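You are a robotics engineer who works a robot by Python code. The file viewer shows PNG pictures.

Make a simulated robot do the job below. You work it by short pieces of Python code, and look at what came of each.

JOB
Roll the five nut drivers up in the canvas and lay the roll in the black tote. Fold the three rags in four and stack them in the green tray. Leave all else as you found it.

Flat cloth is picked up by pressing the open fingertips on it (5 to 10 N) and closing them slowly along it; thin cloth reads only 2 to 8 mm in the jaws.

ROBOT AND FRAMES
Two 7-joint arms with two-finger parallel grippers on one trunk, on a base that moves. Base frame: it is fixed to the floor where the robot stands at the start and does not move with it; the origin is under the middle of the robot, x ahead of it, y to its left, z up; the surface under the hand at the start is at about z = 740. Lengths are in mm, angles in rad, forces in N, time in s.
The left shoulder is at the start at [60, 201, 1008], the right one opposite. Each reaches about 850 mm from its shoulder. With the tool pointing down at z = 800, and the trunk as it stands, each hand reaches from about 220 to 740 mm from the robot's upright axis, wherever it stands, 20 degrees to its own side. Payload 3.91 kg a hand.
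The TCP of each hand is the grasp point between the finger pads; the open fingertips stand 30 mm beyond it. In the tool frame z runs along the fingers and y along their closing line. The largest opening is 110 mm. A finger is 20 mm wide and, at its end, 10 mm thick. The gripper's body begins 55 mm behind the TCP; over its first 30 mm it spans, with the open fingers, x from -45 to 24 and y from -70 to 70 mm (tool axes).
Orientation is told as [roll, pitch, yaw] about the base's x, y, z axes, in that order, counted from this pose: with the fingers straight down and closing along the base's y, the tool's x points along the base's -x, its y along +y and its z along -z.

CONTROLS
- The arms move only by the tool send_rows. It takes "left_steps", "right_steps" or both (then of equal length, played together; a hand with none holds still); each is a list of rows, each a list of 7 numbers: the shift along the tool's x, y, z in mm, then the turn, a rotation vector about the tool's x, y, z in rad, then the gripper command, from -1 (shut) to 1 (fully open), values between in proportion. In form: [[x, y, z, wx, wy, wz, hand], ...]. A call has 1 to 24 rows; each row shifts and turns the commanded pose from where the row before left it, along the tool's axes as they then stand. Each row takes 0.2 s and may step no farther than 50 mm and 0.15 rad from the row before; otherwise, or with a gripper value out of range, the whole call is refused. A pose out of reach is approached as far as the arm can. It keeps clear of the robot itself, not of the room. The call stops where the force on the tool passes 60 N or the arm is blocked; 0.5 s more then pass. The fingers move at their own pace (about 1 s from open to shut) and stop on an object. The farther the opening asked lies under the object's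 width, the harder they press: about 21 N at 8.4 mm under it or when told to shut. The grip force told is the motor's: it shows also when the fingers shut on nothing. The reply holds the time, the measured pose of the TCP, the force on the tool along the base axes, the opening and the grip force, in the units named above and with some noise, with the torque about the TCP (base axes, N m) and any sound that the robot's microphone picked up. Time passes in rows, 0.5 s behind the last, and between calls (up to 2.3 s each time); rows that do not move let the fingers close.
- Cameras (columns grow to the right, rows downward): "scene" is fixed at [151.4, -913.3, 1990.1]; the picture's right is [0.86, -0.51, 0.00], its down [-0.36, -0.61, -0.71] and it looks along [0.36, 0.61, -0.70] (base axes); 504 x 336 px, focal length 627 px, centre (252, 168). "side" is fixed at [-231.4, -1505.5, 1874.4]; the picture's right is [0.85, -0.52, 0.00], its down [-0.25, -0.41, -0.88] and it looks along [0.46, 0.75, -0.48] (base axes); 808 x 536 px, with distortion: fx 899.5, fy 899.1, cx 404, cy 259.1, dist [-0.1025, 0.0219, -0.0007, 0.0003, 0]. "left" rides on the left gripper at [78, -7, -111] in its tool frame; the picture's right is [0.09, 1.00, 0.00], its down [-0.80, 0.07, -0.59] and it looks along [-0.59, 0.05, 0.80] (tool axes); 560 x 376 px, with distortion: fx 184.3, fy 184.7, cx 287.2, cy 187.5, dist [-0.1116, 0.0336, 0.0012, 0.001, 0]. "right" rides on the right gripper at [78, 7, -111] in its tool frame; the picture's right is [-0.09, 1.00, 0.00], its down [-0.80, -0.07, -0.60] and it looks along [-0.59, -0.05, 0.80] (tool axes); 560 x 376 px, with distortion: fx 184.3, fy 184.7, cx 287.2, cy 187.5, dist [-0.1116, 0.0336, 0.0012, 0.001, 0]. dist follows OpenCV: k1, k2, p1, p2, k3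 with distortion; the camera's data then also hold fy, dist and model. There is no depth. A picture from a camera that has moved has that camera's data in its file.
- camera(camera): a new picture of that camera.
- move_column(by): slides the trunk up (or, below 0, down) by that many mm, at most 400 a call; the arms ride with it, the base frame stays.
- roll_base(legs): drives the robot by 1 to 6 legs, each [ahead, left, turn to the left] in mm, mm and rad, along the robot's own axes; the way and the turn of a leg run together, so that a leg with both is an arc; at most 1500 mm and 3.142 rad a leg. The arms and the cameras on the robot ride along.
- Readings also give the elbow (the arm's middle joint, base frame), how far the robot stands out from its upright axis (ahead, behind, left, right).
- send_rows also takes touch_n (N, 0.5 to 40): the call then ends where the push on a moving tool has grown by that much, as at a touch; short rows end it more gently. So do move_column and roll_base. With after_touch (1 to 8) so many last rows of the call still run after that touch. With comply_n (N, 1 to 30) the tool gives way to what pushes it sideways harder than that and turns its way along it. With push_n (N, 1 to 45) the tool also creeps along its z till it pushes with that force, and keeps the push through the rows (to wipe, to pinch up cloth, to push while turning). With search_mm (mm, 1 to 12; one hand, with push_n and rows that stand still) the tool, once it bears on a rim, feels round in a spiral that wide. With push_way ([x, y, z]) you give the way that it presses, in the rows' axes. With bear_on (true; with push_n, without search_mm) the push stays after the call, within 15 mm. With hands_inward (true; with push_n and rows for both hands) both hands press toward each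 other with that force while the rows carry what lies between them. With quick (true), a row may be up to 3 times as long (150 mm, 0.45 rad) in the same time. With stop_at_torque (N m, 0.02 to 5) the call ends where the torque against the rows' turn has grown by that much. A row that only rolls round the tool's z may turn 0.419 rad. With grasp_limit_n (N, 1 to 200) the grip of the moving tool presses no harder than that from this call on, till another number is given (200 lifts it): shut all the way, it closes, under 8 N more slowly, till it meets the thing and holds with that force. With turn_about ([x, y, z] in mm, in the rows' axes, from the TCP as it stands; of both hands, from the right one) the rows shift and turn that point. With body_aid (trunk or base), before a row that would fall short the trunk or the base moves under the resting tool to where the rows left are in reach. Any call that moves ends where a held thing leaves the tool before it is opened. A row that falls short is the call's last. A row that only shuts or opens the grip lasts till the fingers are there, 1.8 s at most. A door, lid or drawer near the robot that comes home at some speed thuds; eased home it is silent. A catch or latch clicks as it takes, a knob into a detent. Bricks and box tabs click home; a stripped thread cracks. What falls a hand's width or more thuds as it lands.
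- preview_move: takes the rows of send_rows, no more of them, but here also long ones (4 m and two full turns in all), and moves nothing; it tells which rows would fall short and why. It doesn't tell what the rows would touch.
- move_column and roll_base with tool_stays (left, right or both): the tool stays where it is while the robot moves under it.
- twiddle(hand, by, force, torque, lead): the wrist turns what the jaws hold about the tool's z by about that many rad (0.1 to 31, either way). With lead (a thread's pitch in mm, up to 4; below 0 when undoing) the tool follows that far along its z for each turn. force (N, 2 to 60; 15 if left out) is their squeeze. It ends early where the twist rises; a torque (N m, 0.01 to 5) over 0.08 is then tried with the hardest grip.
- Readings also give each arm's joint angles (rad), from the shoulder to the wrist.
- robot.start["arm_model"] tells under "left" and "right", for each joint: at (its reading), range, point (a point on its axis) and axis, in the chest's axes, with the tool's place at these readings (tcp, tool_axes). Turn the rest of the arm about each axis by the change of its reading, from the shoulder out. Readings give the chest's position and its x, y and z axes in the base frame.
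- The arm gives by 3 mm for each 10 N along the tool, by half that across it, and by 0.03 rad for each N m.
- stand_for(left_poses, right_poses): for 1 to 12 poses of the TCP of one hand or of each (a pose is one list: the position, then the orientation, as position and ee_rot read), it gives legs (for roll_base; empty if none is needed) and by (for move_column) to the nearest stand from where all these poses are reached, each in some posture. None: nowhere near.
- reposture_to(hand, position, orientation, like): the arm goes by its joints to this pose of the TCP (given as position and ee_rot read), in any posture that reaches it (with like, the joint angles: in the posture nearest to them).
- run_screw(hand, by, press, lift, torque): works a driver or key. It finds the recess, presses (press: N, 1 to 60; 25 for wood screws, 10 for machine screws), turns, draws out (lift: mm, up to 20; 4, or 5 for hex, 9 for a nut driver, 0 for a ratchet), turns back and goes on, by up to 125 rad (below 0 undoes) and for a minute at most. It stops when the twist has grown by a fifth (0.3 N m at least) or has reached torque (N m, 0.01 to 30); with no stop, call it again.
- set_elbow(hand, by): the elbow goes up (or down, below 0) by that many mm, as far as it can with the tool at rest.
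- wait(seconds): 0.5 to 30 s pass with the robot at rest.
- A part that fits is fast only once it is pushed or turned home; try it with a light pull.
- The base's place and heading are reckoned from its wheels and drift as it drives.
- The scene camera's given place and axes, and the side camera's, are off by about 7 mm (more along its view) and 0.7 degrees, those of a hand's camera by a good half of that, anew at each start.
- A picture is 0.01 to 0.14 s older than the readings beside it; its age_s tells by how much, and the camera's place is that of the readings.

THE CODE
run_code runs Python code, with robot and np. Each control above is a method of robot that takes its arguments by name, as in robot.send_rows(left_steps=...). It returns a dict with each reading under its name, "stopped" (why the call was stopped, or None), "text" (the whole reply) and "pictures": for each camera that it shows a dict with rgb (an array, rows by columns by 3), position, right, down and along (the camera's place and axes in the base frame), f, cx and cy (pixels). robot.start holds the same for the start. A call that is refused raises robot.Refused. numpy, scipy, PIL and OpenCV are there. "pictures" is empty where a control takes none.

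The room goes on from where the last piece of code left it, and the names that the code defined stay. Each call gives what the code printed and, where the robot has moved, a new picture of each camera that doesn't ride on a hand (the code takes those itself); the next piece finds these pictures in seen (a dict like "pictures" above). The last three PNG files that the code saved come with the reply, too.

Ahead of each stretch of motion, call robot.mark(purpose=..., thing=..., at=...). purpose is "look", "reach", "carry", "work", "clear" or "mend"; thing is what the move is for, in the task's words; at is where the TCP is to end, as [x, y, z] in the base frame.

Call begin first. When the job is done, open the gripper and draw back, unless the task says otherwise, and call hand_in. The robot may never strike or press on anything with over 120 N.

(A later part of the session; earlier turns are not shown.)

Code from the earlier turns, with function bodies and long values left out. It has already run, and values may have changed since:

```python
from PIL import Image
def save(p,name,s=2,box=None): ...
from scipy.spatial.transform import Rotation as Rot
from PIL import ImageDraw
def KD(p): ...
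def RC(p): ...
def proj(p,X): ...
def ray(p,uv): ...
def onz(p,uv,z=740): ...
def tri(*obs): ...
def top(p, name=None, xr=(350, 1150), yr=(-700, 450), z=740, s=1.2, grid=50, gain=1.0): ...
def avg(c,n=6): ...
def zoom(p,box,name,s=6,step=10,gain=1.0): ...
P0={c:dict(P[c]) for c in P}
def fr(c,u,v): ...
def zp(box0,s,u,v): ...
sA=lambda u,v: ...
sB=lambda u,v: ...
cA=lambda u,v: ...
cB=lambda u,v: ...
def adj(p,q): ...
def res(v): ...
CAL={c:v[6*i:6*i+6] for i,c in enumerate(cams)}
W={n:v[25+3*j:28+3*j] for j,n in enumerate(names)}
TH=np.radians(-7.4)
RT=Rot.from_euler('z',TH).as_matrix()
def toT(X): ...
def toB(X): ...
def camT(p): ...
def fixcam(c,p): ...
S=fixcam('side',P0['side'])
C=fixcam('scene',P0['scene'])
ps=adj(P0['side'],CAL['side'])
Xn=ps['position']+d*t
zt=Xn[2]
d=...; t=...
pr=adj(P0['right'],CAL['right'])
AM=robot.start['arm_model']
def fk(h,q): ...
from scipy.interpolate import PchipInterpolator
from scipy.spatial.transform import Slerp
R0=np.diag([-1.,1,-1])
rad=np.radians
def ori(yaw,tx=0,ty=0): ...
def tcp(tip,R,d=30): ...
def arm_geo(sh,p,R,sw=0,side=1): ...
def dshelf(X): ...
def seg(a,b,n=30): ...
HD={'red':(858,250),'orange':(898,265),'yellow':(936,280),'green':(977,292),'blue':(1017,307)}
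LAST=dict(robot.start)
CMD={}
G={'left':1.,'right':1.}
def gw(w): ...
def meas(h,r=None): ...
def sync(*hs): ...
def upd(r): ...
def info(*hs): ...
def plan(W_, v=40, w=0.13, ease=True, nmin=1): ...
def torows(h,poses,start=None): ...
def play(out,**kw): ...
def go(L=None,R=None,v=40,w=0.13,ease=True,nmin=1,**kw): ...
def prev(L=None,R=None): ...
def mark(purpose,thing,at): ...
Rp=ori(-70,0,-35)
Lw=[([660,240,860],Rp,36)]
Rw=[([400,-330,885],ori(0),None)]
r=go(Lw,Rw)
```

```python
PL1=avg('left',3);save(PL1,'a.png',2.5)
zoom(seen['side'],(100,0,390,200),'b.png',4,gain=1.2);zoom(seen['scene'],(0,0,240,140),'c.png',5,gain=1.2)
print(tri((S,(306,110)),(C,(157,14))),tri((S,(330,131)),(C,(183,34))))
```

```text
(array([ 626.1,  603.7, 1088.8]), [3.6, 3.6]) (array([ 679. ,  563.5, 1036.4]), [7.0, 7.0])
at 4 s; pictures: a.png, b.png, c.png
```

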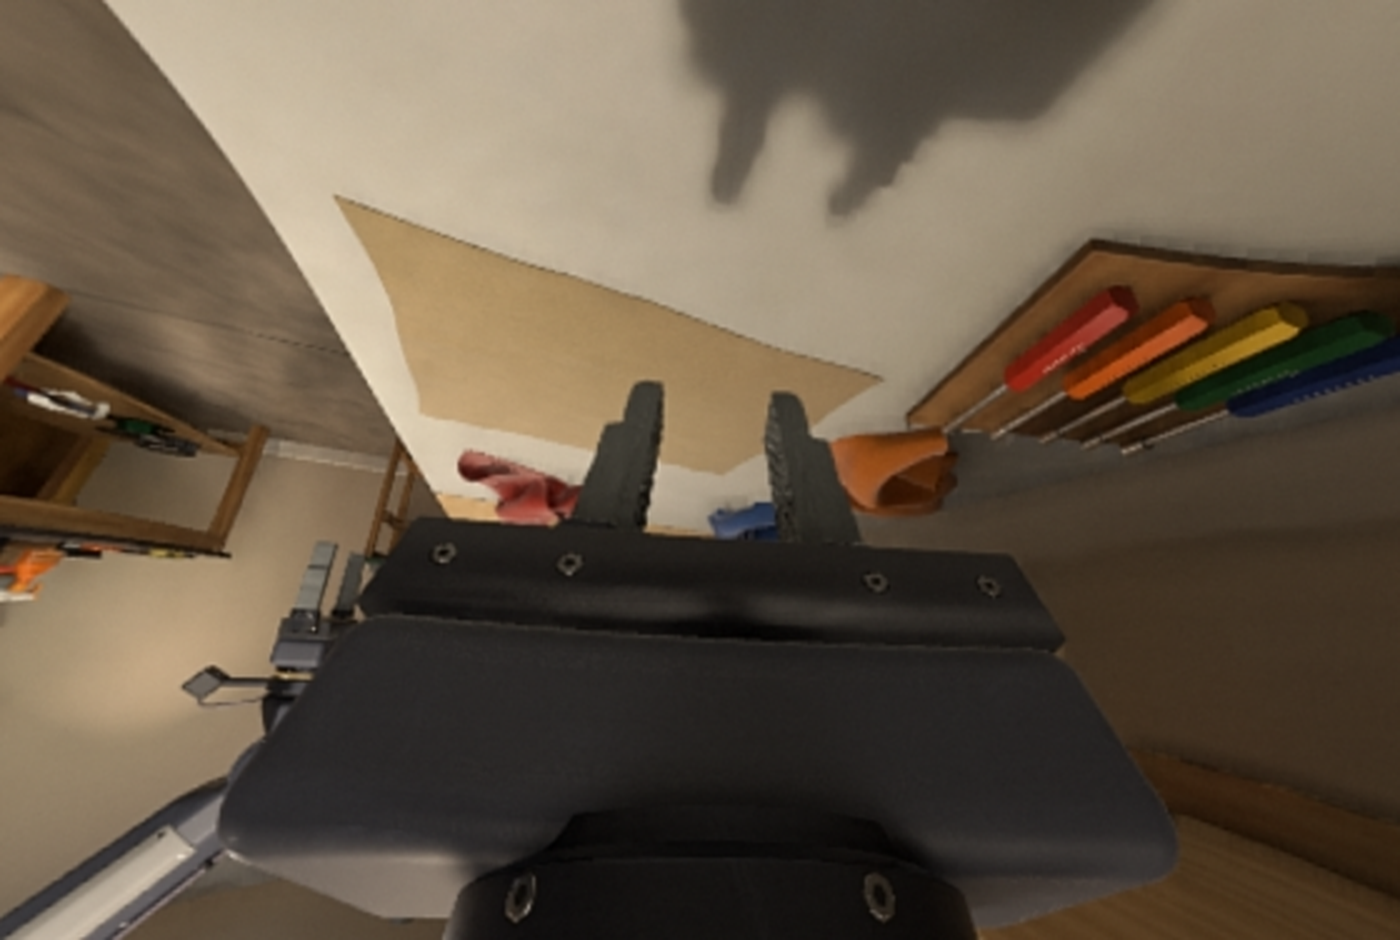

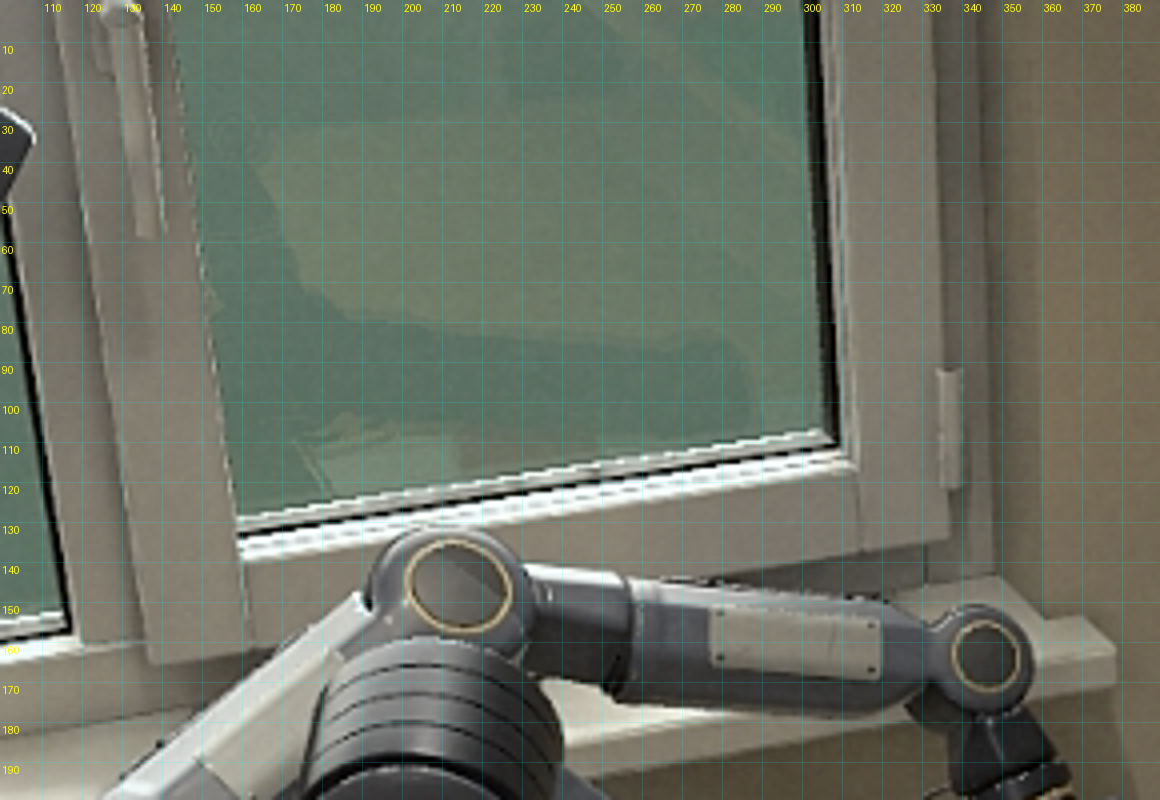

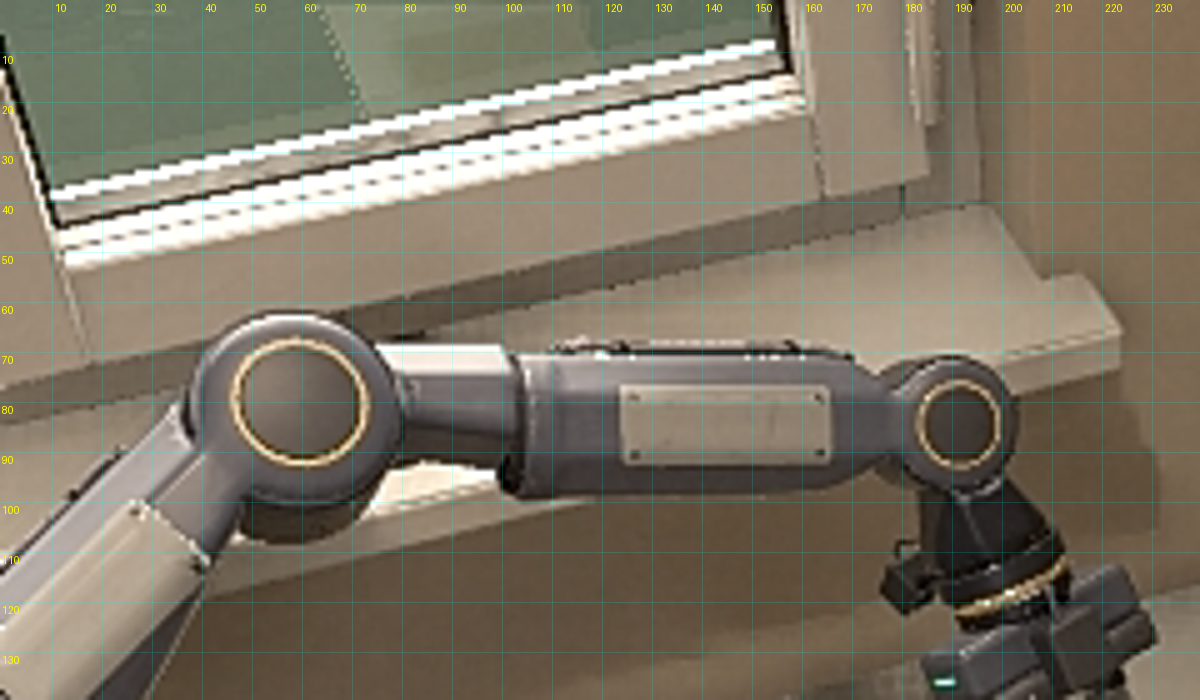

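```python
def chest(r=None):
    r=r or LAST
    return toT(r['chest position']),RT.T@np.array(r['chest axes']).T
def iksim(h,q,poses,ch,k0=0,qref=None,Wt=np.ones(7)):
    q=np.array(q,float);out=[];lo,hi=np.array(AM[h]['range']).T
    for i,(p,R) in enumerate(poses):
        c,Rc=ch[i] if isinstance(ch,list) else ch
        pc_=Rc.T@(p-c);Rt=Rc.T@R
        for it in range(6):
            x,Q,pts,ax=fk(h,q)
            J=np.r_[np.cross(ax,x-pts).T/1000,ax.T];e=np.r_[(pc_-x)/1000,Rot.from_matrix(Rt@Q.T).as_rotvec()]
            Ji=(J*Wt).T@np.linalg.inv((J*Wt)@J.T+1e-6*np.eye(6))
            dq=Ji@e
            if k0 and it<2:dq+=(np.eye(7)-Ji@J)@(k0*(qref-q))
            q=np.clip(q+dq*min(1,.3/(abs(dq).max()+1e-9)),lo,hi)
        x,Q,pts,ax=fk(h,q);out.append((q.copy(),pts@Rc.T+c,np.linalg.norm(pc_-x)))
    return out
def lerp(a,b,n=20):
    s=Slerp([0,1],Rot.from_matrix([a[1],b[1]]));return [(a[0]+(b[0]-a[0])*t,s(t).as_matrix()) for t in np.linspace(0,1,n)]
for h in ['left','right']:
    ps_=lerp(meas(h,robot.start),meas(h));q0=np.array(robot.start[h+'_joint angles'])
    print('true',LAST[h+'_joint angles'])
    for k0 in (0,.03,.3):print(k0,iksim(h,q0,ps_,chest(),k0,q0)[-1][0].round(3))
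```

```text
true [0.279, 1.169, 0.536, 0.784, -0.257, 1.143, -1.358]
0 [ 0.277  1.181  0.543  0.766 -0.266  1.153 -1.356]
0.03 [ 0.279  1.182  0.547  0.766 -0.27   1.154 -1.354]
0.3 [ 0.27   1.177  0.519  0.766 -0.241  1.151 -1.365]
true [0.145, 0.236, -0.339, 2.005, -0.335, 0.778, -0.115]
0 [ 0.142  0.241 -0.339  2.001 -0.336  0.777 -0.113]
0.03 [ 0.136  0.242 -0.347  2.001 -0.333  0.777 -0.115]
0.3 [ 0.127  0.243 -0.357  2.001 -0.329  0.776 -0.119]
at 4 s; pictures: none, as the robot has not moved
```

```python
def chs(u,v,hd,z): return (np.array([u,v,z])+Rot.from_euler('z',hd,degrees=True).apply([2,0,0]),Rot.from_euler('z',hd,degrees=True).as_matrix())
def clear(o):
    sh=min(min(dshelf(seg(x[1][3],x[1][5])).min()-42,dshelf(x[1][3])[0]-60) for x in o)
    ev=max(x[1][3][1] for x in o)
    si=min((np.hypot(np.maximum(448-X[:,1],0),np.hypot(np.maximum(X[:,0]-762,0),np.maximum(np.maximum(945-X[:,2],X[:,2]-985),0))).min()-48) for X in [np.r_[seg(x[1][1],x[1][3]),seg(x[1][3],x[1][5])] for x in o])
    return dict(shelf=round(sh),elbv=round(ev),sill=round(si),err=round(max(x[2] for x in o)),elb=o[-1][1][3].round().tolist(),q=o[-1][0].round(2).tolist())
def swivel(h,q,ch,dz):
    q=np.array(q);x,Q,pts,ax=fk(h,q);z0=pts[3][2];pose=(ch[1]@x+ch[0],ch[1]@Q)
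    for i in range(400):
        x,Q,pts,ax=fk(h,q)
        if abs(pts[3][2]-z0)>=abs(dz):break
        J=np.r_[np.cross(ax,x-pts).T/1000,ax.T];n=np.linalg.svd(J)[2][-1]
        s=np.sign((fk(h,q+.002*n)[2][3][2]-pts[3][2])*dz);q=iksim(h,q+.01*s*n,[pose],ch)[0][0]
    return q
def simall(ub,vb,hd,dz,up):
    q=LAST['left_joint angles'];c0=chest()
    if up:q=swivel('left',q,c0,up)
    n=20;ch=[chs(ub*t,4+(vb-4)*t,7.4+(hd-7.4)*t,1008) for t in np.linspace(0,1,n)]
    o=iksim('left',q,[CMD['left']]*n,ch);print('drive',clear(o));q=o[-1][0]
    ch=[chs(ub,vb,hd,1008+dz*t) for t in np.linspace(0,1,n)]
    o=iksim('left',q,[CMD['left']]*n,ch);print('col',clear(o));q=o[-1][0];c=ch[-1];cur=CMD['left']
    for i,(nm,(u,v_)) in enumerate(HD.items()):
        R=ori(-70,0 if nm!='blue' else -5,-35);t=(tcp([u,v_,770],R),R)
        o=iksim('left',q,lerp(cur,t),c);print(nm,clear(o));q=o[-1][0];cur=t
        R=ori(-90 if i%2==0 else 90,0,-35);t=(tcp([680,70 if i%2==0 else -30,770],R),R)
        o=iksim('left',q,lerp(cur,t),c);print('  put',clear(o));q=o[-1][0];cur=t
simall(235,115,-17,-210,0);print();simall(235,115,-17,-210,25)
```

```text
drive {'shelf': 177, 'elbv': 482, 'sill': 58, 'err': 0, 'elb': [463.0, 482.0, 1263.0], 'q': [1.16, 0.38, 0.79, 2.27, 0.05, 0.34, -1.47]}
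col {'shelf': 177, 'elbv': 482, 'sill': 58, 'err': 0, 'elb': [330.0, 307.0, 1135.0], 'q': [1.34, -0.33, 0.89, 1.98, 0.59, 1.17, -1.62]}
red {'shelf': 43, 'elbv': 487, 'sill': -48, 'err': 0, 'elb': [524.0, 487.0, 1012.0], 'q': [0.95, 0.58, 0.96, 1.4, -0.31, 1.05, -1.04]}
  put {'shelf': 43, 'elbv': 487, 'sill': -48, 'err': 0, 'elb': [506.0, 446.0, 1055.0], 'q': [0.75, 0.43, 1.1, 1.91, -0.27, 0.81, -0.88]}
orange {'shelf': 37, 'elbv': 482, 'sill': -48, 'err': 0, 'elb': [554.0, 482.0, 988.0], 'q': [0.87, 0.69, 0.92, 1.2, -0.35, 1.15, -1.06]}
  put {'shelf': 37, 'elbv': 482, 'sill': -48, 'err': 0, 'elb': [543.0, 111.0, 1012.0], 'q': [-0.65, 1.08, 0.11, 0.91, -0.64, 1.96, 2.65]}
yellow {'shelf': 36, 'elbv': 470, 'sill': -48, 'err': 0, 'elb': [584.0, 469.0, 965.0], 'q': [0.78, 0.79, 0.87, 0.97, -0.38, 1.26, -1.11]}
  put {'shelf': 37, 'elbv': 476, 'sill': -48, 'err': 0, 'elb': [505.0, 445.0, 1056.0], 'q': [0.74, 0.42, 1.09, 1.91, -0.26, 0.81, -0.88]}
green {'shelf': 37, 'elbv': 472, 'sill': -48, 'err': 0, 'elb': [621.0, 441.0, 934.0], 'q': [0.65, 0.92, 0.84, 0.65, -0.43, 1.41, -1.17]}
  put {'shelf': 35, 'elbv': 458, 'sill': -48, 'err': 0, 'elb': [534.0, 106.0, 1015.0], 'q': [-0.69, 1.07, 0.01, 0.91, -0.58, 1.94, 2.62]}
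blue {'shelf': 37, 'elbv': 449, 'sill': -48, 'err': 0, 'elb': [648.0, 407.0, 908.0], 'q': [0.54, 1.04, 0.8, 0.34, -0.48, 1.49, -1.29]}
  put {'shelf': 37, 'elbv': 469, 'sill': -48, 'err': 0, 'elb': [504.0, 445.0, 1057.0], 'q': [0.74, 0.42, 1.08, 1.91, -0.25, 0.81, -0.89]}

drive {'shelf': 177, 'elbv': 442, 'sill': 59, 'err': 0, 'elb': [470.0, 442.0, 1286.0], 'q': [0.81, 0.31, 0.39, 2.27, 0.49, 0.38, -1.89]}
col {'shelf': 177, 'elbv': 442, 'sill': 58, 'err': 0, 'elb': [324.0, 375.0, 1124.0], 'q': [0.7, -0.2, 0.42, 1.98, 0.37, 1.07, -1.4]}
red {'shelf': 43, 'elbv': 432, 'sill': 0, 'err': 0, 'elb': [519.0, 432.0, 1055.0], 'q': [0.63, 0.45, 0.41, 1.4, 0.08, 1.02, -1.3]}
  put {'shelf': 43, 'elbv': 432, 'sill': 0, 'err': 0, 'elb': [475.0, 401.0, 1092.0], 'q': [0.37, 0.28, 0.58, 1.91, 0.07, 0.79, -1.17]}
orange {'shelf': 33, 'elbv': 432, 'sill': -11, 'err': 0, 'elb': [550.0, 432.0, 1031.0], 'q': [0.6, 0.57, 0.4, 1.2, 0.04, 1.11, -1.3]}
  put {'shelf': 33, 'elbv': 432, 'sill': -11, 'err': 0, 'elb': [484.0, 71.0, 1019.0], 'q': [-0.89, 1.12, -0.47, 0.91, -0.25, 1.86, 2.43]}
yellow {'shelf': 32, 'elbv': 432, 'sill': -26, 'err': 0, 'elb': [581.0, 432.0, 1001.0], 'q': [0.6, 0.7, 0.44, 0.97, -0.03, 1.22, -1.28]}
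  put {'shelf': 31, 'elbv': 433, 'sill': -26, 'err': 0, 'elb': [478.0, 405.0, 1090.0], 'q': [0.41, 0.29, 0.63, 1.91, 0.05, 0.79, -1.15]}
green {'shelf': 31, 'elbv': 428, 'sill': -24, 'err': 0, 'elb': [619.0, 416.0, 962.0], 'q': [0.54, 0.86, 0.42, 0.65, -0.07, 1.38, -1.29]}
  put {'shelf': 31, 'elbv': 422, 'sill': -19, 'err': 0, 'elb': [473.0, 63.0, 1017.0], 'q': [-0.93, 1.14, -0.58, 0.91, -0.18, 1.85, 2.38]}
blue {'shelf': 32, 'elbv': 418, 'sill': -18, 'err': 0, 'elb': [647.0, 396.0, 922.0], 'q': [0.49, 1.01, 0.47, 0.34, -0.17, 1.47, -1.34]}
  put {'shelf': 32, 'elbv': 433, 'sill': -28, 'err': 0, 'elb': [481.0, 410.0, 1086.0], 'q': [0.47, 0.3, 0.71, 1.91, 0.01, 0.79, -1.12]}
at 4 s; pictures: none, as the robot has not moved
```

```python
def dsill(X):
    X=np.atleast_2d(X);return np.hypot(np.maximum(448-X[:,1],0),np.hypot(np.maximum(X[:,0]-762,0),np.maximum(np.maximum(945-X[:,2],X[:,2]-985),0)))
def clear(o):
    sh=min(min(dshelf(seg(x[1][3],x[1][5])).min()-42,dshelf(x[1][3])[0]-65) for x in o)
    ev=max(x[1][3][1] for x in o)
    si=min(min(dsill(seg(x[1][1],x[1][3])).min()-52,dsill(seg(x[1][3],x[1][5])).min()-45,dsill(x[1][3])[0]-70) for x in o)
    return dict(shelf=round(sh),elbv=round(ev),sill=round(si),err=round(max(x[2] for x in o)),elb=o[-1][1][3].round().tolist(),q=o[-1][0].round(2).tolist())
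def simall(ub,vb,hd,dz,up,ty=-35,pr=False,txs=(0,0,0,0,-7)):
    q=LAST['left_joint angles'];c0=chest();R_=[]
    if up:q=swivel('left',q,c0,up)
    n=10;ch=[chs(ub*t,4+(vb-4)*t,7.4+(hd-7.4)*t,1008) for t in np.linspace(0,1,n)]
    o=iksim('left',q,[CMD['left']]*n,ch);R_.append(clear(o));q=o[-1][0]
    ch=[chs(ub,vb,hd,1008+dz*t) for t in np.linspace(0,1,n)]
    o=iksim('left',q,[CMD['left']]*n,ch);R_.append(clear(o));q=o[-1][0];c=ch[-1];cur=CMD['left']
    for i,(nm,(u,v_)) in enumerate(HD.items()):
        R=ori(-70,txs[i],ty);t=(tcp([u,v_,770],R),R)
        o=iksim('left',q,lerp(cur,t,10),c);R_.append(clear(o));q=o[-1][0];cur=t
        R=ori(-90 if i%2==0 else 90,0,ty);t=(tcp([680,70 if i%2==0 else -30,770],R),R)
        o=iksim('left',q,lerp(cur,t,10),c);R_.append(clear(o));q=o[-1][0];cur=t
    if pr:[print(a) for a in R_]
    print(ub,vb,hd,dz,up,ty,'shelf',min(a['shelf'] for a in R_),'sill',min(a['sill'] for a in R_),'elbv',max(a['elbv'] for a in R_),'err',max(a['err'] for a in R_),'q4blue',R_[-2]['q'][3])
for a in [(235,115,-17,-210,38),(235,60,-17,-210,38),(235,20,-17,-210,38),(235,20,-17,-210,25),(250,20,-10,-210,38),(235,60,-17,-210,38,-30),(235,20,-17,-210,38,-30)]:simall(*a)
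```

```text
235 115 -17 -210 38 -35 shelf 27 sill -20 elbv 407 err 0 q4blue 0.44
235 60 -17 -210 38 -35 shelf 29 sill 12 elbv 369 err 0 q4blue 0.15
235 20 -17 -210 38 -35 shelf 30 sill 26 elbv 342 err 153 q4blue 0.28
235 20 -17 -210 25 -35 shelf 33 sill 4 elbv 382 err 129 q4blue 0.31
250 20 -10 -210 38 -35 shelf 31 sill 23 elbv 351 err 159 q4blue 0.27
235 60 -17 -210 38 -30 shelf 18 sill 29 elbv 360 err 36 q4blue 0.03
235 20 -17 -210 38 -30 shelf 19 sill 41 elbv 337 err 179 q4blue 0.24
at 4 s; pictures: none, as the robot has not moved
```

```python
AX=np.array([np.sin(rad(20)),-np.cos(rad(20))])
HC=dict(HD);HD={k:tuple(np.array(v_)+18*AX) for k,v_ in HC.items()}
for a in [(240,60,-17,-210,38,-33),(240,40,-17,-210,38,-33),(240,40,-17,-180,38,-33),(235,40,-22,-210,38,-33),(240,40,-17,-230,38,-33)]:simall(*a,txs=(0,0,0,-6,-10))
simall(240,50,-17,-210,38,-33,True,txs=(0,0,0,-6,-10))
```

```text
240 60 -17 -210 38 -33 shelf 24 sill 22 elbv 360 err 0 q4blue 0.43
240 40 -17 -210 38 -33 shelf 25 sill 35 elbv 347 err 0 q4blue 0.34
240 40 -17 -180 38 -33 shelf 20 sill 32 elbv 351 err 0 q4blue 0.45
235 40 -22 -210 38 -33 shelf 24 sill 40 elbv 340 err 0 q4blue 0.43
240 40 -17 -230 38 -33 shelf 28 sill 38 elbv 347 err 0 q4blue 0.22
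{'shelf': 177, 'elbv': 353, 'sill': 62, 'err': 0, 'elb': [469.0, 351.0, 1301.0], 'q': [0.55, 0.25, -0.16, 2.21, 0.69, 0.62, -2.25]}
{'shelf': 177, 'elbv': 351, 'sill': 62, 'err': 0, 'elb': [322.0, 330.0, 1118.0], 'q': [0.38, -0.2, -0.07, 1.93, 0.3, 1.17, -1.52]}
{'shelf': 35, 'elbv': 337, 'sill': 51, 'err': 0, 'elb': [526.0, 334.0, 1069.0], 'q': [0.38, 0.43, -0.07, 1.34, 0.31, 1.14, -1.52]}
{'shelf': 35, 'elbv': 334, 'sill': 53, 'err': 0, 'elb': [435.0, 326.0, 1111.0], 'q': [0.11, 0.14, 0.09, 1.95, 0.24, 0.91, -1.45]}
{'shelf': 26, 'elbv': 333, 'sill': 46, 'err': 0, 'elb': [560.0, 333.0, 1045.0], 'q': [0.4, 0.55, -0.08, 1.12, 0.32, 1.23, -1.52]}
{'shelf': 26, 'elbv': 333, 'sill': 46, 'err': 0, 'elb': [422.0, 1.0, 1042.0], 'q': [-1.12, 1.07, -0.97, 1.24, 0.03, 1.65, 2.16]}
{'shelf': 25, 'elbv': 343, 'sill': 37, 'err': 0, 'elb': [592.0, 343.0, 1010.0], 'q': [0.48, 0.69, 0.04, 0.87, 0.24, 1.34, -1.46]}
{'shelf': 25, 'elbv': 343, 'sill': 37, 'err': 0, 'elb': [436.0, 330.0, 1109.0], 'q': [0.21, 0.14, 0.21, 1.95, 0.22, 0.91, -1.43]}
{'shelf': 25, 'elbv': 340, 'sill': 39, 'err': 0, 'elb': [613.0, 339.0, 987.0], 'q': [0.47, 0.78, 0.03, 0.7, 0.23, 1.32, -1.5]}
{'shelf': 28, 'elbv': 339, 'sill': 39, 'err': 0, 'elb': [403.0, -25.0, 1021.0], 'q': [-1.18, 1.17, -1.17, 1.24, 0.18, 1.66, 2.04]}
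{'shelf': 28, 'elbv': 339, 'sill': 39, 'err': 0, 'elb': [642.0, 339.0, 938.0], 'q': [0.51, 0.95, 0.18, 0.39, 0.08, 1.41, -1.49]}
{'shelf': 26, 'elbv': 353, 'sill': 28, 'err': 0, 'elb': [438.0, 337.0, 1107.0], 'q': [0.36, 0.15, 0.37, 1.95, 0.19, 0.91, -1.41]}
240 50 -17 -210 38 -33 shelf 25 sill 28 elbv 353 err 0 q4blue 0.39
at 4 s; pictures: none, as the robot has not moved
```

```python
def basepose():
    x,y,h=LAST['robot x, y, heading'];p=toT([x,y,0]);return p[0],p[1],np.degrees(h-TH)
def leg(u,v_,hd):
    u0,v0,h0=basepose();th=rad(hd-h0);a=rad(h0)+th/2;d=np.array([u-u0,v_-v0])
    k=1 if abs(th)<1e-6 else (th/2)/np.sin(th/2)
    return [float(k*(d[0]*np.cos(a)+d[1]*np.sin(a))),float(k*(-d[0]*np.sin(a)+d[1]*np.cos(a))),float(th)]
mark('reach','nut drivers',CMD['left'][0])
r=upd(robot.set_elbow(hand='left',by=38));info('left')
print(leg(238,45,-19))
r=upd(robot.roll_base(legs=[leg(238,45,-19)],tool_stays='both'));print(r['text']);info();print(basepose())
```

```text
left tcp [658.9 238.9 861.6] tip [664.8 222.7 837. ] err [-1.1 -1.1  1.6] 0.1 F [-0.3  0.2  1.2] w 36.1 gf 0.1 elb [ 324.  324. 1136.] q [ 0.1   1.12  0.02  0.78  0.26  1.14 -1.56]
t 5.0 stopped None {}
[235.5070235108914, 65.23904260482625, -0.461766922526503]
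t: 10.7
left_position: [681.9, 154.5, 861.4]
left_ee_rot: [0.0, -0.609, -1.347]
left_force: [0.4, 0.1, 1.4]
left_ft_torque: [0.16, 0.06, 0.02]
left_width: 36.1
left_finger_force: 0.0
left_joint angles: [0.822, 0.218, 0.049, 2.211, 0.611, 0.634, -2.22]
left_elbow: [500.0, 288.0, 1300.0]
right_position: [354.9, -379.2, 885.6]
right_ee_rot: [0.0, 0.002, -0.124]
right_force: [0.1, 0.0, -0.1]
right_ft_torque: [0.0, 0.01, 0.0]
right_width: 110.0
right_finger_force: 0.0
right_joint angles: [0.035, 0.021, -0.255, 2.365, -0.513, 0.721, -0.236]
right_elbow: [162.0, -307.0, 1326.0]
trunk travel left (down, up): [-452.0, 138.0]
robot x, y, heading: [242.5, 7.0, -0.455]
stands out: [370.0, 290.0, 470.0, 380.0]
chest position: [241.9, 8.0, 1008.0]
chest axes: [[0.8985, -0.439, -0.0009], [0.439, 0.8985, -0.0003], [0.0009, -0.0002, 1.0]]
left tcp [656.3 241.  861.4] tip [662.3 224.9 836.8] err [-3.7  1.   1.4] 0.2 F [0.4 0.2 1.4] w 36.1 gf 0.0 elb [ 459.  350. 1300.] q [ 0.82  0.22  0.05  2.21  0.61  0.63 -2.22]
right tcp [ 400.8 -330.3  885.6] tip [ 400.7 -330.3  855.6] err [ 0.8 -0.3  0.6] 0.3 F [ 0.1  0.  -0.1] w 110.0 gf 0.0 elb [ 200. -284. 1326.] q [ 0.04  0.02 -0.26  2.37 -0.51  0.72 -0.24]
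t 10.7 stopped None {}
(np.float64(239.57868770185652), np.float64(38.17463030674062), np.float64(-18.669579678452457))
at 11 s; pictures: scene, side
```

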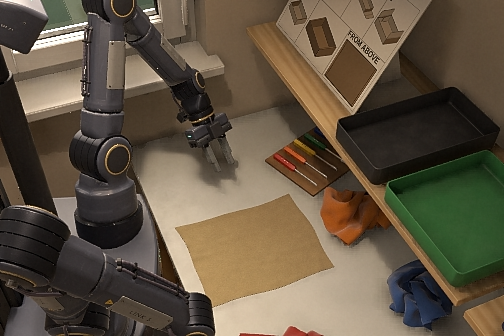

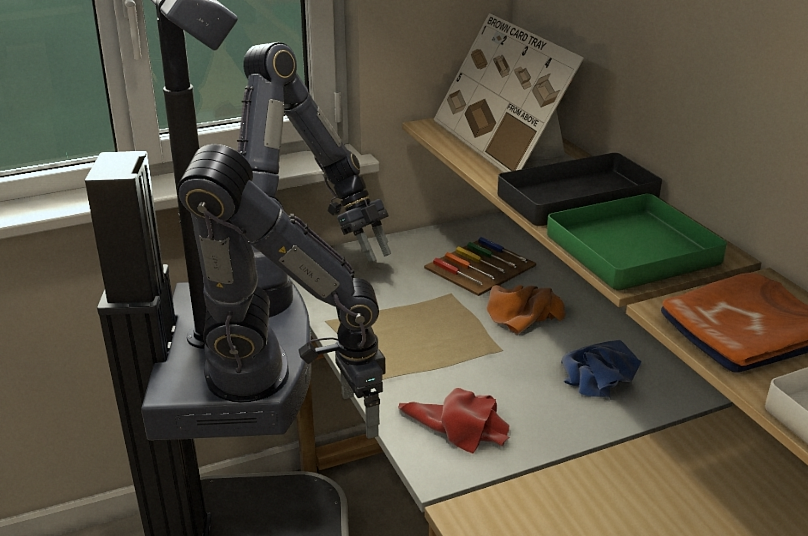

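```python
PL2=avg('left',3)
def fixed(n=4): return fixcam('side',avg('side',n)),fixcam('scene',avg('scene',n))
S,C=fixed()
top(S,'a.png',xr=(100,560),yr=(-300,350),z=834,s=1.8,gain=1.4)
top(C,'b.png',xr=(100,560),yr=(-300,350),z=834,s=1.8,gain=1.4)
# mount correction in the camera's own axes
def mount(h,q,p0):
    R=RC(p0);return np.r_[R@q[:3],R@q[3:]]
MT={h:mount(h,CAL[h],P0[h]) for h in ['left','right']}
DR=np.zeros(3)   # true = told shifted by (du,dv) and turned about the base
def hcam(h,p,m=None):
    m=MT[h] if m is None else m;R=RC(p);return camT(adj(p,np.r_[R.T@m[:3],R.T@m[3:]]))
a=top(hcam('left',PL1),None,xr=(450,1100),yr=(-150,400),z=740,s=1.5);b=top(hcam('left',PL2),None,xr=(450,1100),yr=(-150,400),z=740,s=1.5)
im=np.hstack([a,b]);I=Image.fromarray(im);d=ImageDraw.Draw(I)
for n in ['NL','NR','FL','FR','B1','B2']:
    X=toT(W[n])
    for o in (0,a.shape[1]):
        x=(400-X[1])*1.5+o;y=(1100-X[0])*1.5;d.ellipse([x-3,y-3,x+3,y+3],outline=(0,255,255))
I.save('c.png')
```

```text
at 11 s; pictures: a.png, b.png, c.png
```

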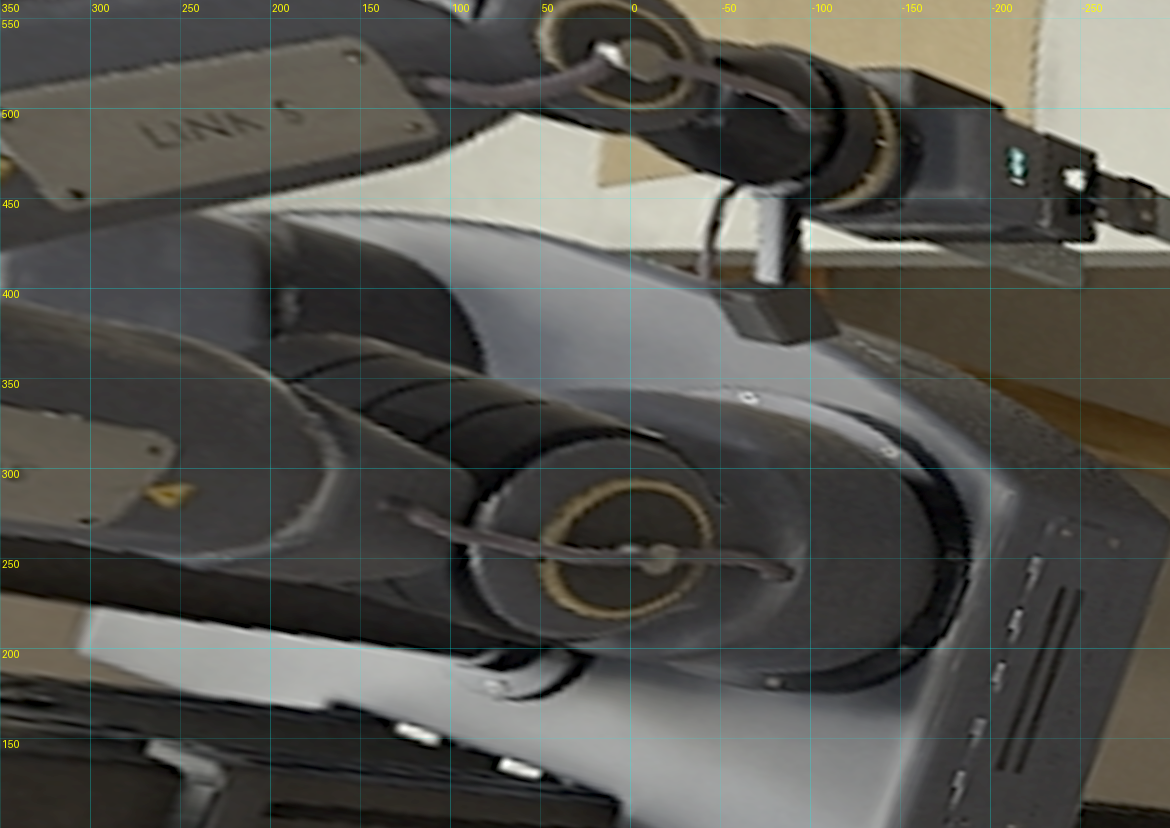

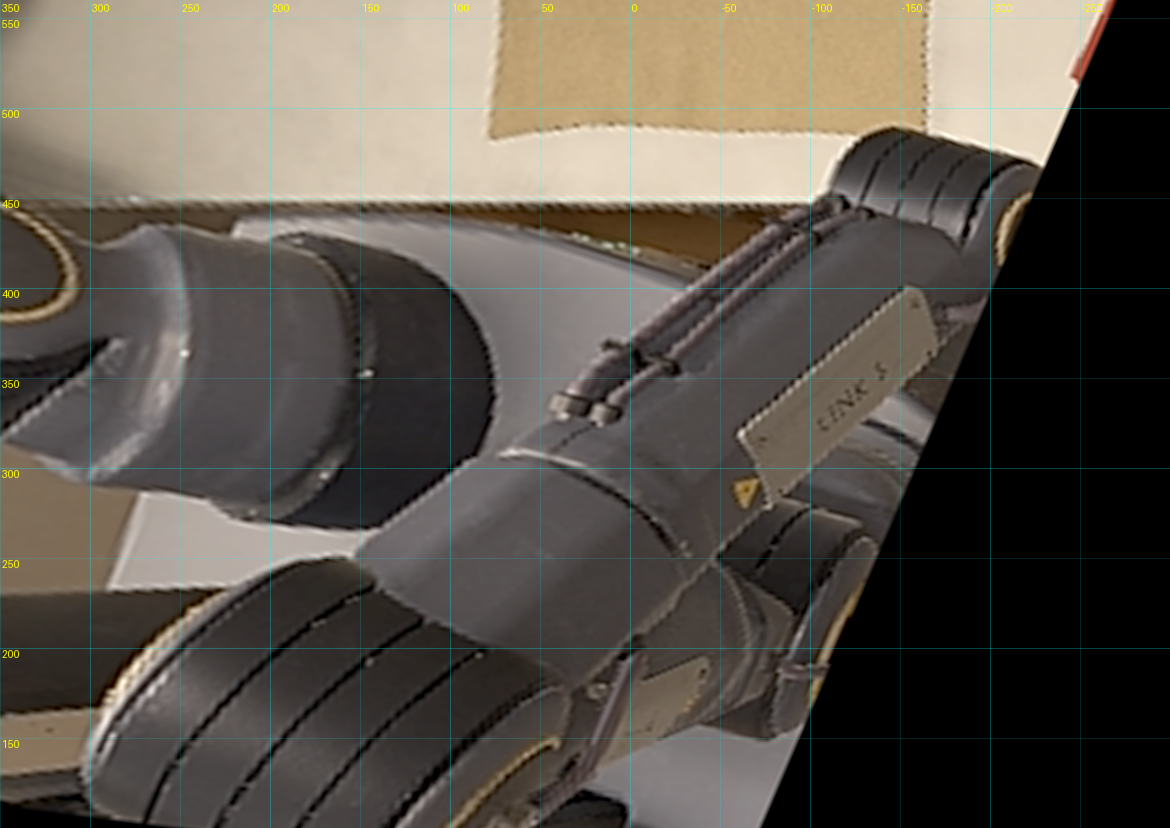

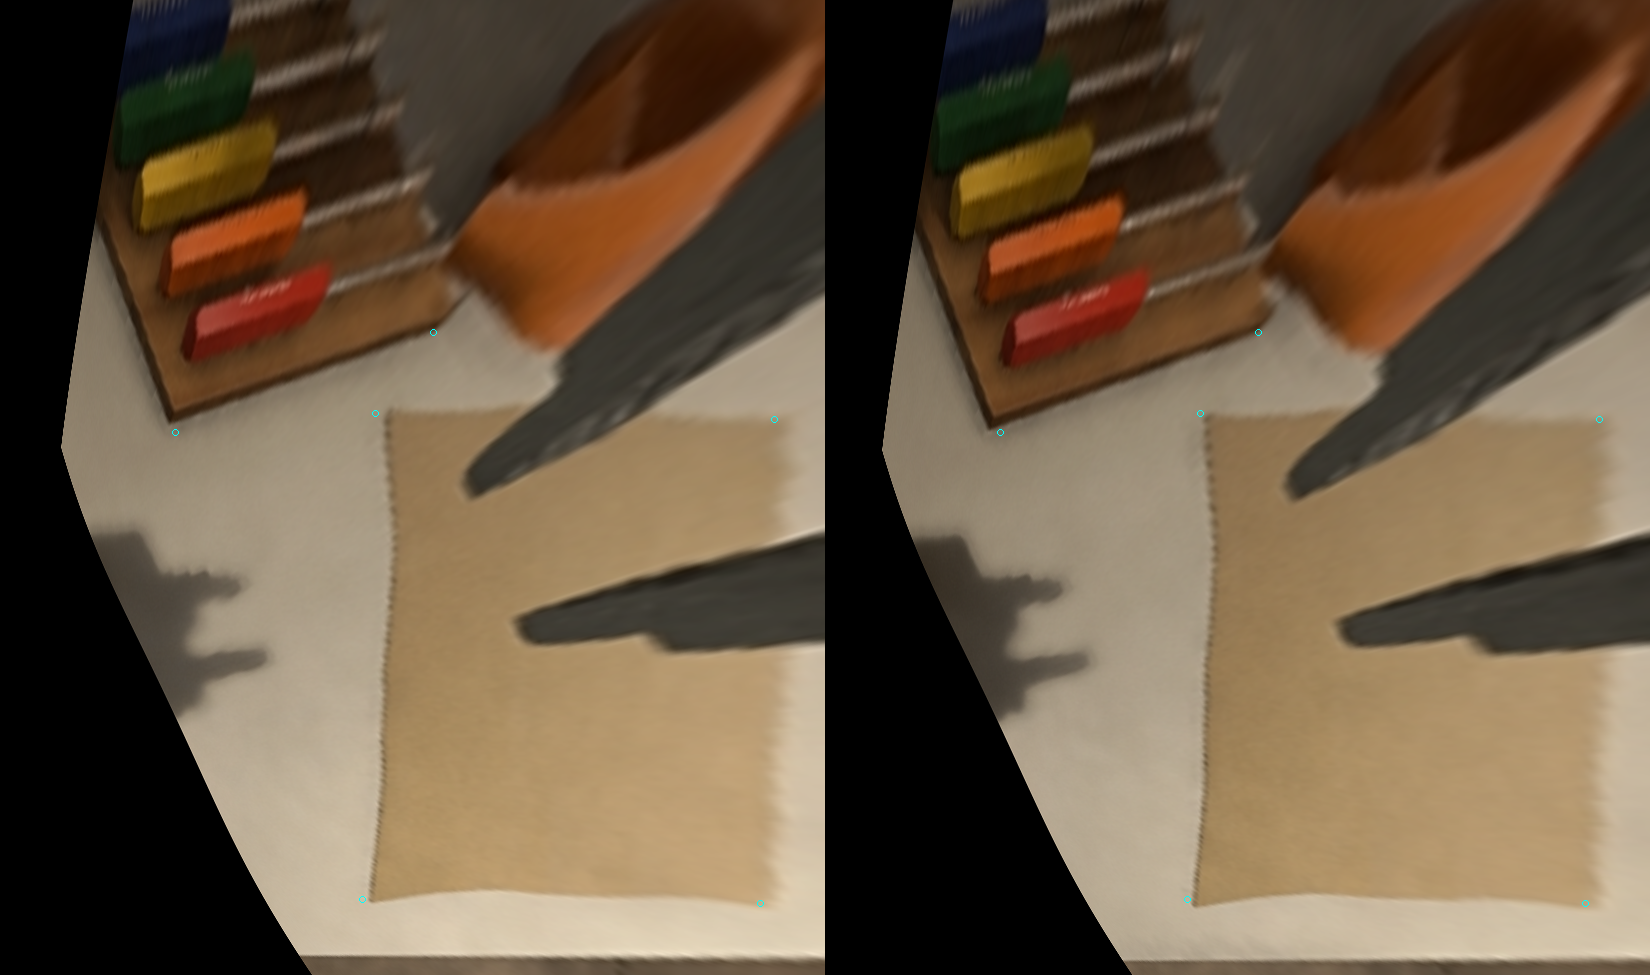

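```python
sync()
mark('reach','nut drivers',CMD['left'][0])
r=upd(robot.move_column(by=-215,tool_stays='both'));info();print(LAST['chest position']);sync()
zoom(PL1,(120,60,560,220),'a.png',4,gain=1.3)
A=zoom(P0['left'],(170,135,400,215),'b.png',7,gain=1.3);B=zoom(P0['right'],(170,135,400,215),'b.png',7,gain=1.3)
I=Image.new('RGB',(A.width,A.height*2));I.paste(A,(0,0));I.paste(B,(0,A.height));I.save('b.png')
```

```text
left tcp [656.3 241.  861.8] tip [662.2 224.9 837.2] err [0.  0.  0.4] 0.1 F [0.2 0.2 1.2] w 36.1 gf 0.0 elb [ 446.  343. 1293.] q [ 0.8   0.17  0.04  2.21  0.58  0.67 -2.17]
right tcp [ 400.8 -330.3  885.9] tip [ 400.7 -330.3  855.9] err [0.  0.  0.3] 0.0 F [ 0.1 -0.1 -0.1] w 110.0 gf 0.0 elb [ 185. -277. 1312.] q [ 0.05 -0.02 -0.21  2.35 -0.49  0.79 -0.25]
t 12.2 stopped the arm was blocked (the scanner: something stands in the trunk's way); the commanded pose is now the measured one {}
[241.7, 8.0, 993.8]
at 12 s; pictures: scene, side, a.png, b.png
```

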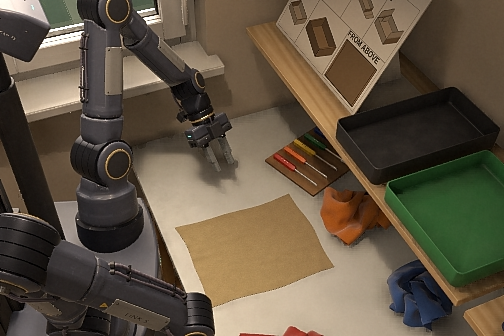

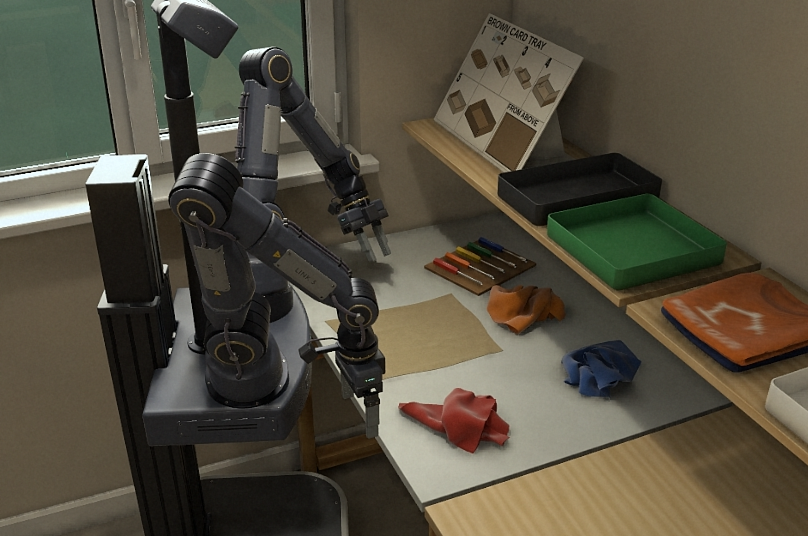

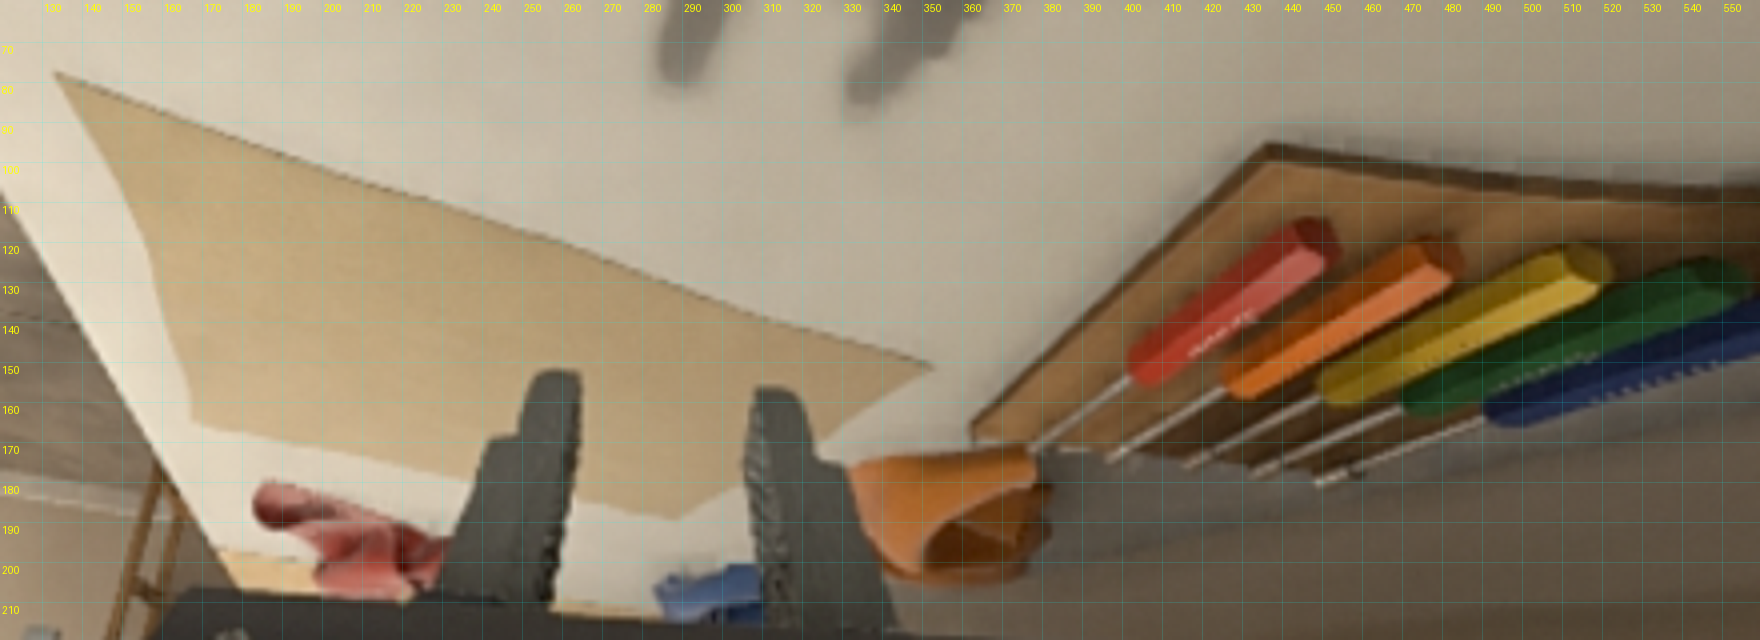

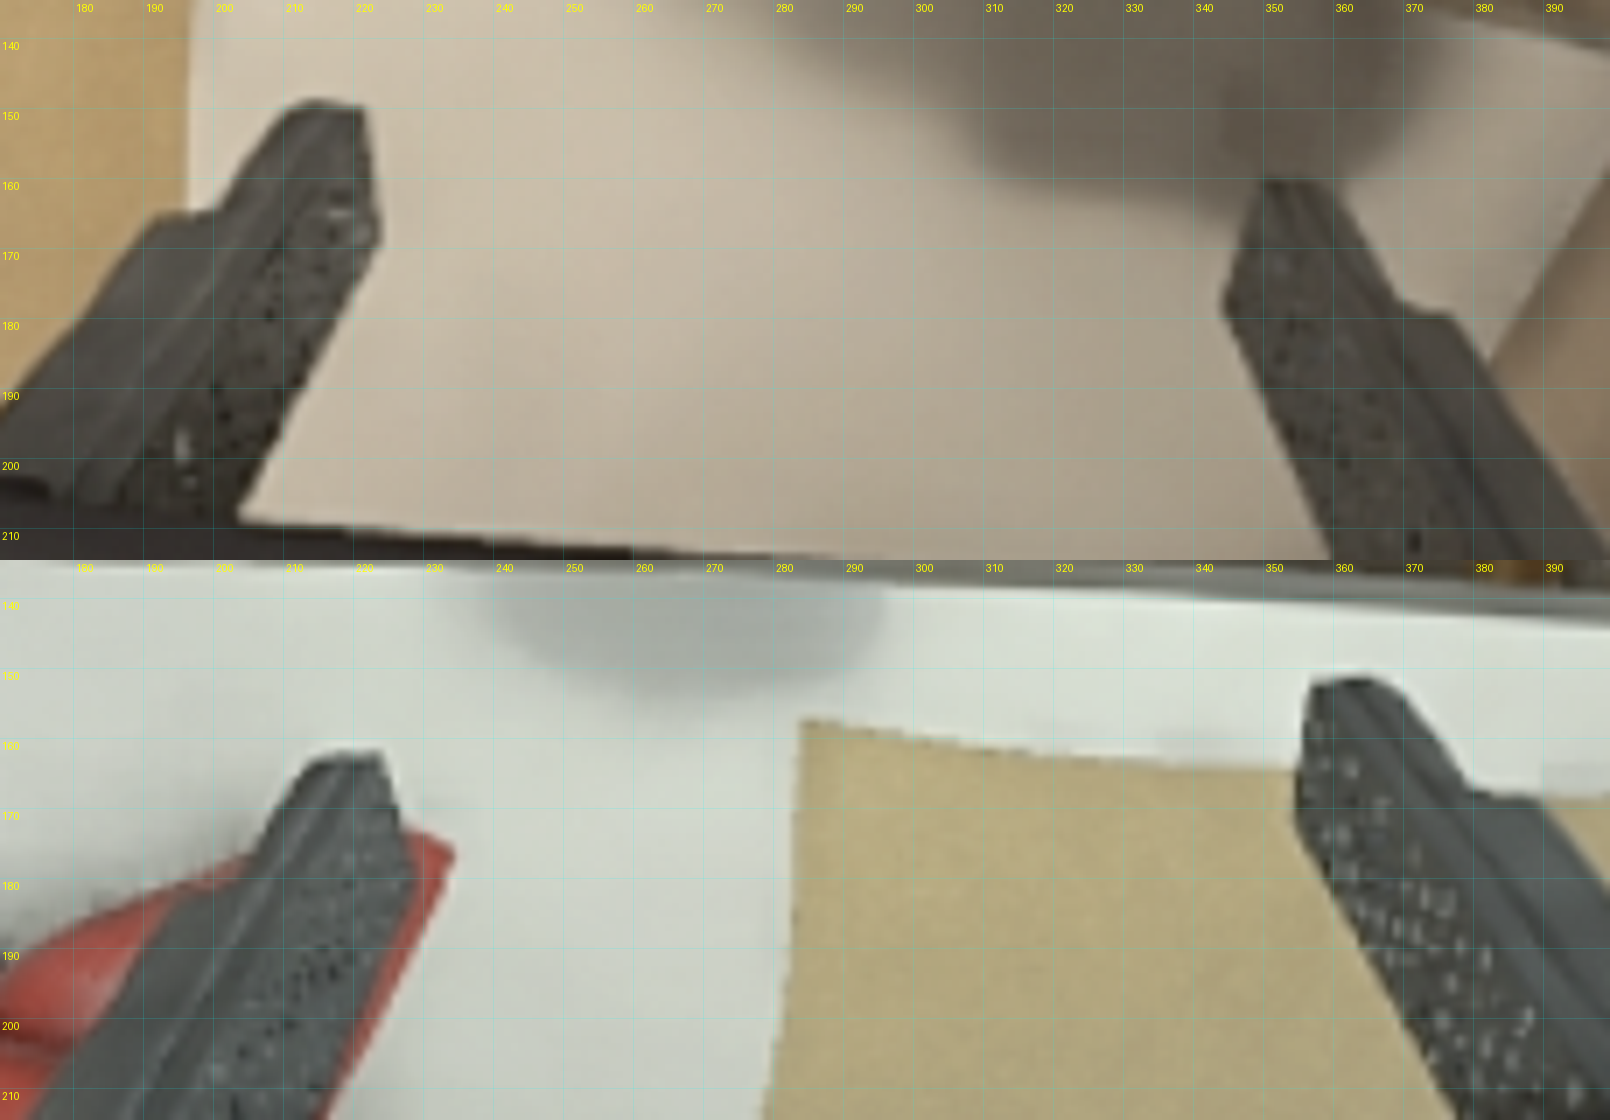

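```python
def simall(ub,vb,hd,z,GR,pr=False,up=0):
    q=LAST['left_joint angles'];R_=[];u0,v0,h0=basepose();z0=LAST['chest position'][2]
    if up:q=swivel('left',q,chest(),up)
    n=5;ch=[chs(u0+(ub-u0)*t,v0+(vb-v0)*t,h0+(hd-h0)*t,z0) for t in np.linspace(0,1,n)]+[chs(ub,vb,hd,z0+(z-z0)*t) for t in np.linspace(0,1,n)]
    o=iksim('left',q,[CMD['left']]*(2*n),ch);R_.append(clear(o));q=o[-1][0];c=ch[-1];cur=CMD['left']
    for i,(nm,(u,v_)) in enumerate(HD.items()):
        y,tx,ty=GR[i];R=ori(y,tx,ty);t=(tcp([u,v_,770],R),R)
        o=iksim('left',q,lerp(cur,t,10),c);R_.append(clear(o));q=o[-1][0];cur=t
        R=ori(-90 if i%2==0 else 90,0,ty);t=(tcp([680,50 if i%2==0 else -10,770],R),R)
        o=iksim('left',q,lerp(cur,t,10),c);R_.append(clear(o));q=o[-1][0];cur=t
    if pr:[print(a) for a in R_]
    print(ub,vb,hd,z,'shelf',[a['shelf'] for a in R_[1::2]],'sill',[a['sill'] for a in R_[1::2]],'elbv',max(a['elbv'] for a in R_),'err',max(a['err'] for a in R_),'q4',R_[-4]['q'][3],R_[-2]['q'][3])
GR=[(-70,0,-35),(-70,0,-35),(-68,0,-35),(-62,-4,-35),(-52,-6,-35)]
for a in [(206,40,-18.7,800),(206,40,-18.7,830),(206,55,-18.7,810),(206,40,-18.7,860)]:simall(*a,GR)
simall(206,45,-18.7,820,GR,True)
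```

```text
206 40 -18.7 800 shelf [41, 34, 36, 34, 34] sill [46, 39, 33, 40, 50] elbv 348 err 0 q4 0.52 0.32
206 40 -18.7 830 shelf [40, 31, 31, 30, 30] sill [46, 39, 32, 38, 47] elbv 348 err 0 q4 0.6 0.43
206 55 -18.7 810 shelf [41, 33, 33, 32, 32] sill [45, 36, 24, 30, 42] elbv 361 err 0 q4 0.59 0.42
206 40 -18.7 860 shelf [40, 28, 26, 24, 26] sill [46, 39, 33, 39, 49] elbv 348 err 0 q4 0.66 0.5
{'shelf': 180, 'elbv': 353, 'sill': 62, 'err': 0, 'elb': [328.0, 316.0, 1143.0], 'q': [0.62, -0.11, 0.08, 1.89, 0.35, 1.14, -1.61]}
{'shelf': 41, 'elbv': 346, 'sill': 46, 'err': 0, 'elb': [523.0, 345.0, 1064.0], 'q': [0.56, 0.53, 0.1, 1.23, 0.27, 1.13, -1.52]}
{'shelf': 41, 'elbv': 345, 'sill': 46, 'err': 0, 'elb': [446.0, 320.0, 1119.0], 'q': [0.31, 0.25, 0.26, 1.89, 0.24, 0.85, -1.48]}
{'shelf': 32, 'elbv': 344, 'sill': 38, 'err': 0, 'elb': [556.0, 344.0, 1034.0], 'q': [0.55, 0.66, 0.09, 0.99, 0.25, 1.24, -1.5]}
{'shelf': 32, 'elbv': 344, 'sill': 38, 'err': 0, 'elb': [396.0, -37.0, 1034.0], 'q': [-1.08, 1.19, -1.18, 1.27, 0.15, 1.58, 2.0]}
{'shelf': 32, 'elbv': 349, 'sill': 29, 'err': 0, 'elb': [584.0, 349.0, 996.0], 'q': [0.59, 0.8, 0.2, 0.73, 0.15, 1.34, -1.42]}
{'shelf': 31, 'elbv': 350, 'sill': 29, 'err': 0, 'elb': [449.0, 328.0, 1116.0], 'q': [0.41, 0.26, 0.38, 1.89, 0.2, 0.84, -1.44]}
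{'shelf': 31, 'elbv': 346, 'sill': 37, 'err': 0, 'elb': [600.0, 340.0, 977.0], 'q': [0.56, 0.87, 0.17, 0.59, 0.14, 1.29, -1.36]}
{'shelf': 34, 'elbv': 340, 'sill': 37, 'err': 0, 'elb': [393.0, -41.0, 1029.0], 'q': [-1.09, 1.21, -1.21, 1.27, 0.18, 1.59, 1.98]}
{'shelf': 32, 'elbv': 331, 'sill': 46, 'err': 0, 'elb': [617.0, 331.0, 952.0], 'q': [0.54, 0.97, 0.2, 0.42, 0.04, 1.24, -1.19]}
{'shelf': 31, 'elbv': 349, 'sill': 36, 'err': 0, 'elb': [451.0, 334.0, 1112.0], 'q': [0.48, 0.27, 0.47, 1.89, 0.16, 0.84, -1.41]}
206 45 -18.7 820 shelf [41, 32, 32, 31, 32] sill [46, 38, 29, 37, 46] elbv 353 err 0 q4 0.59 0.42
at 12 s; pictures: none, as the robot has not moved
```

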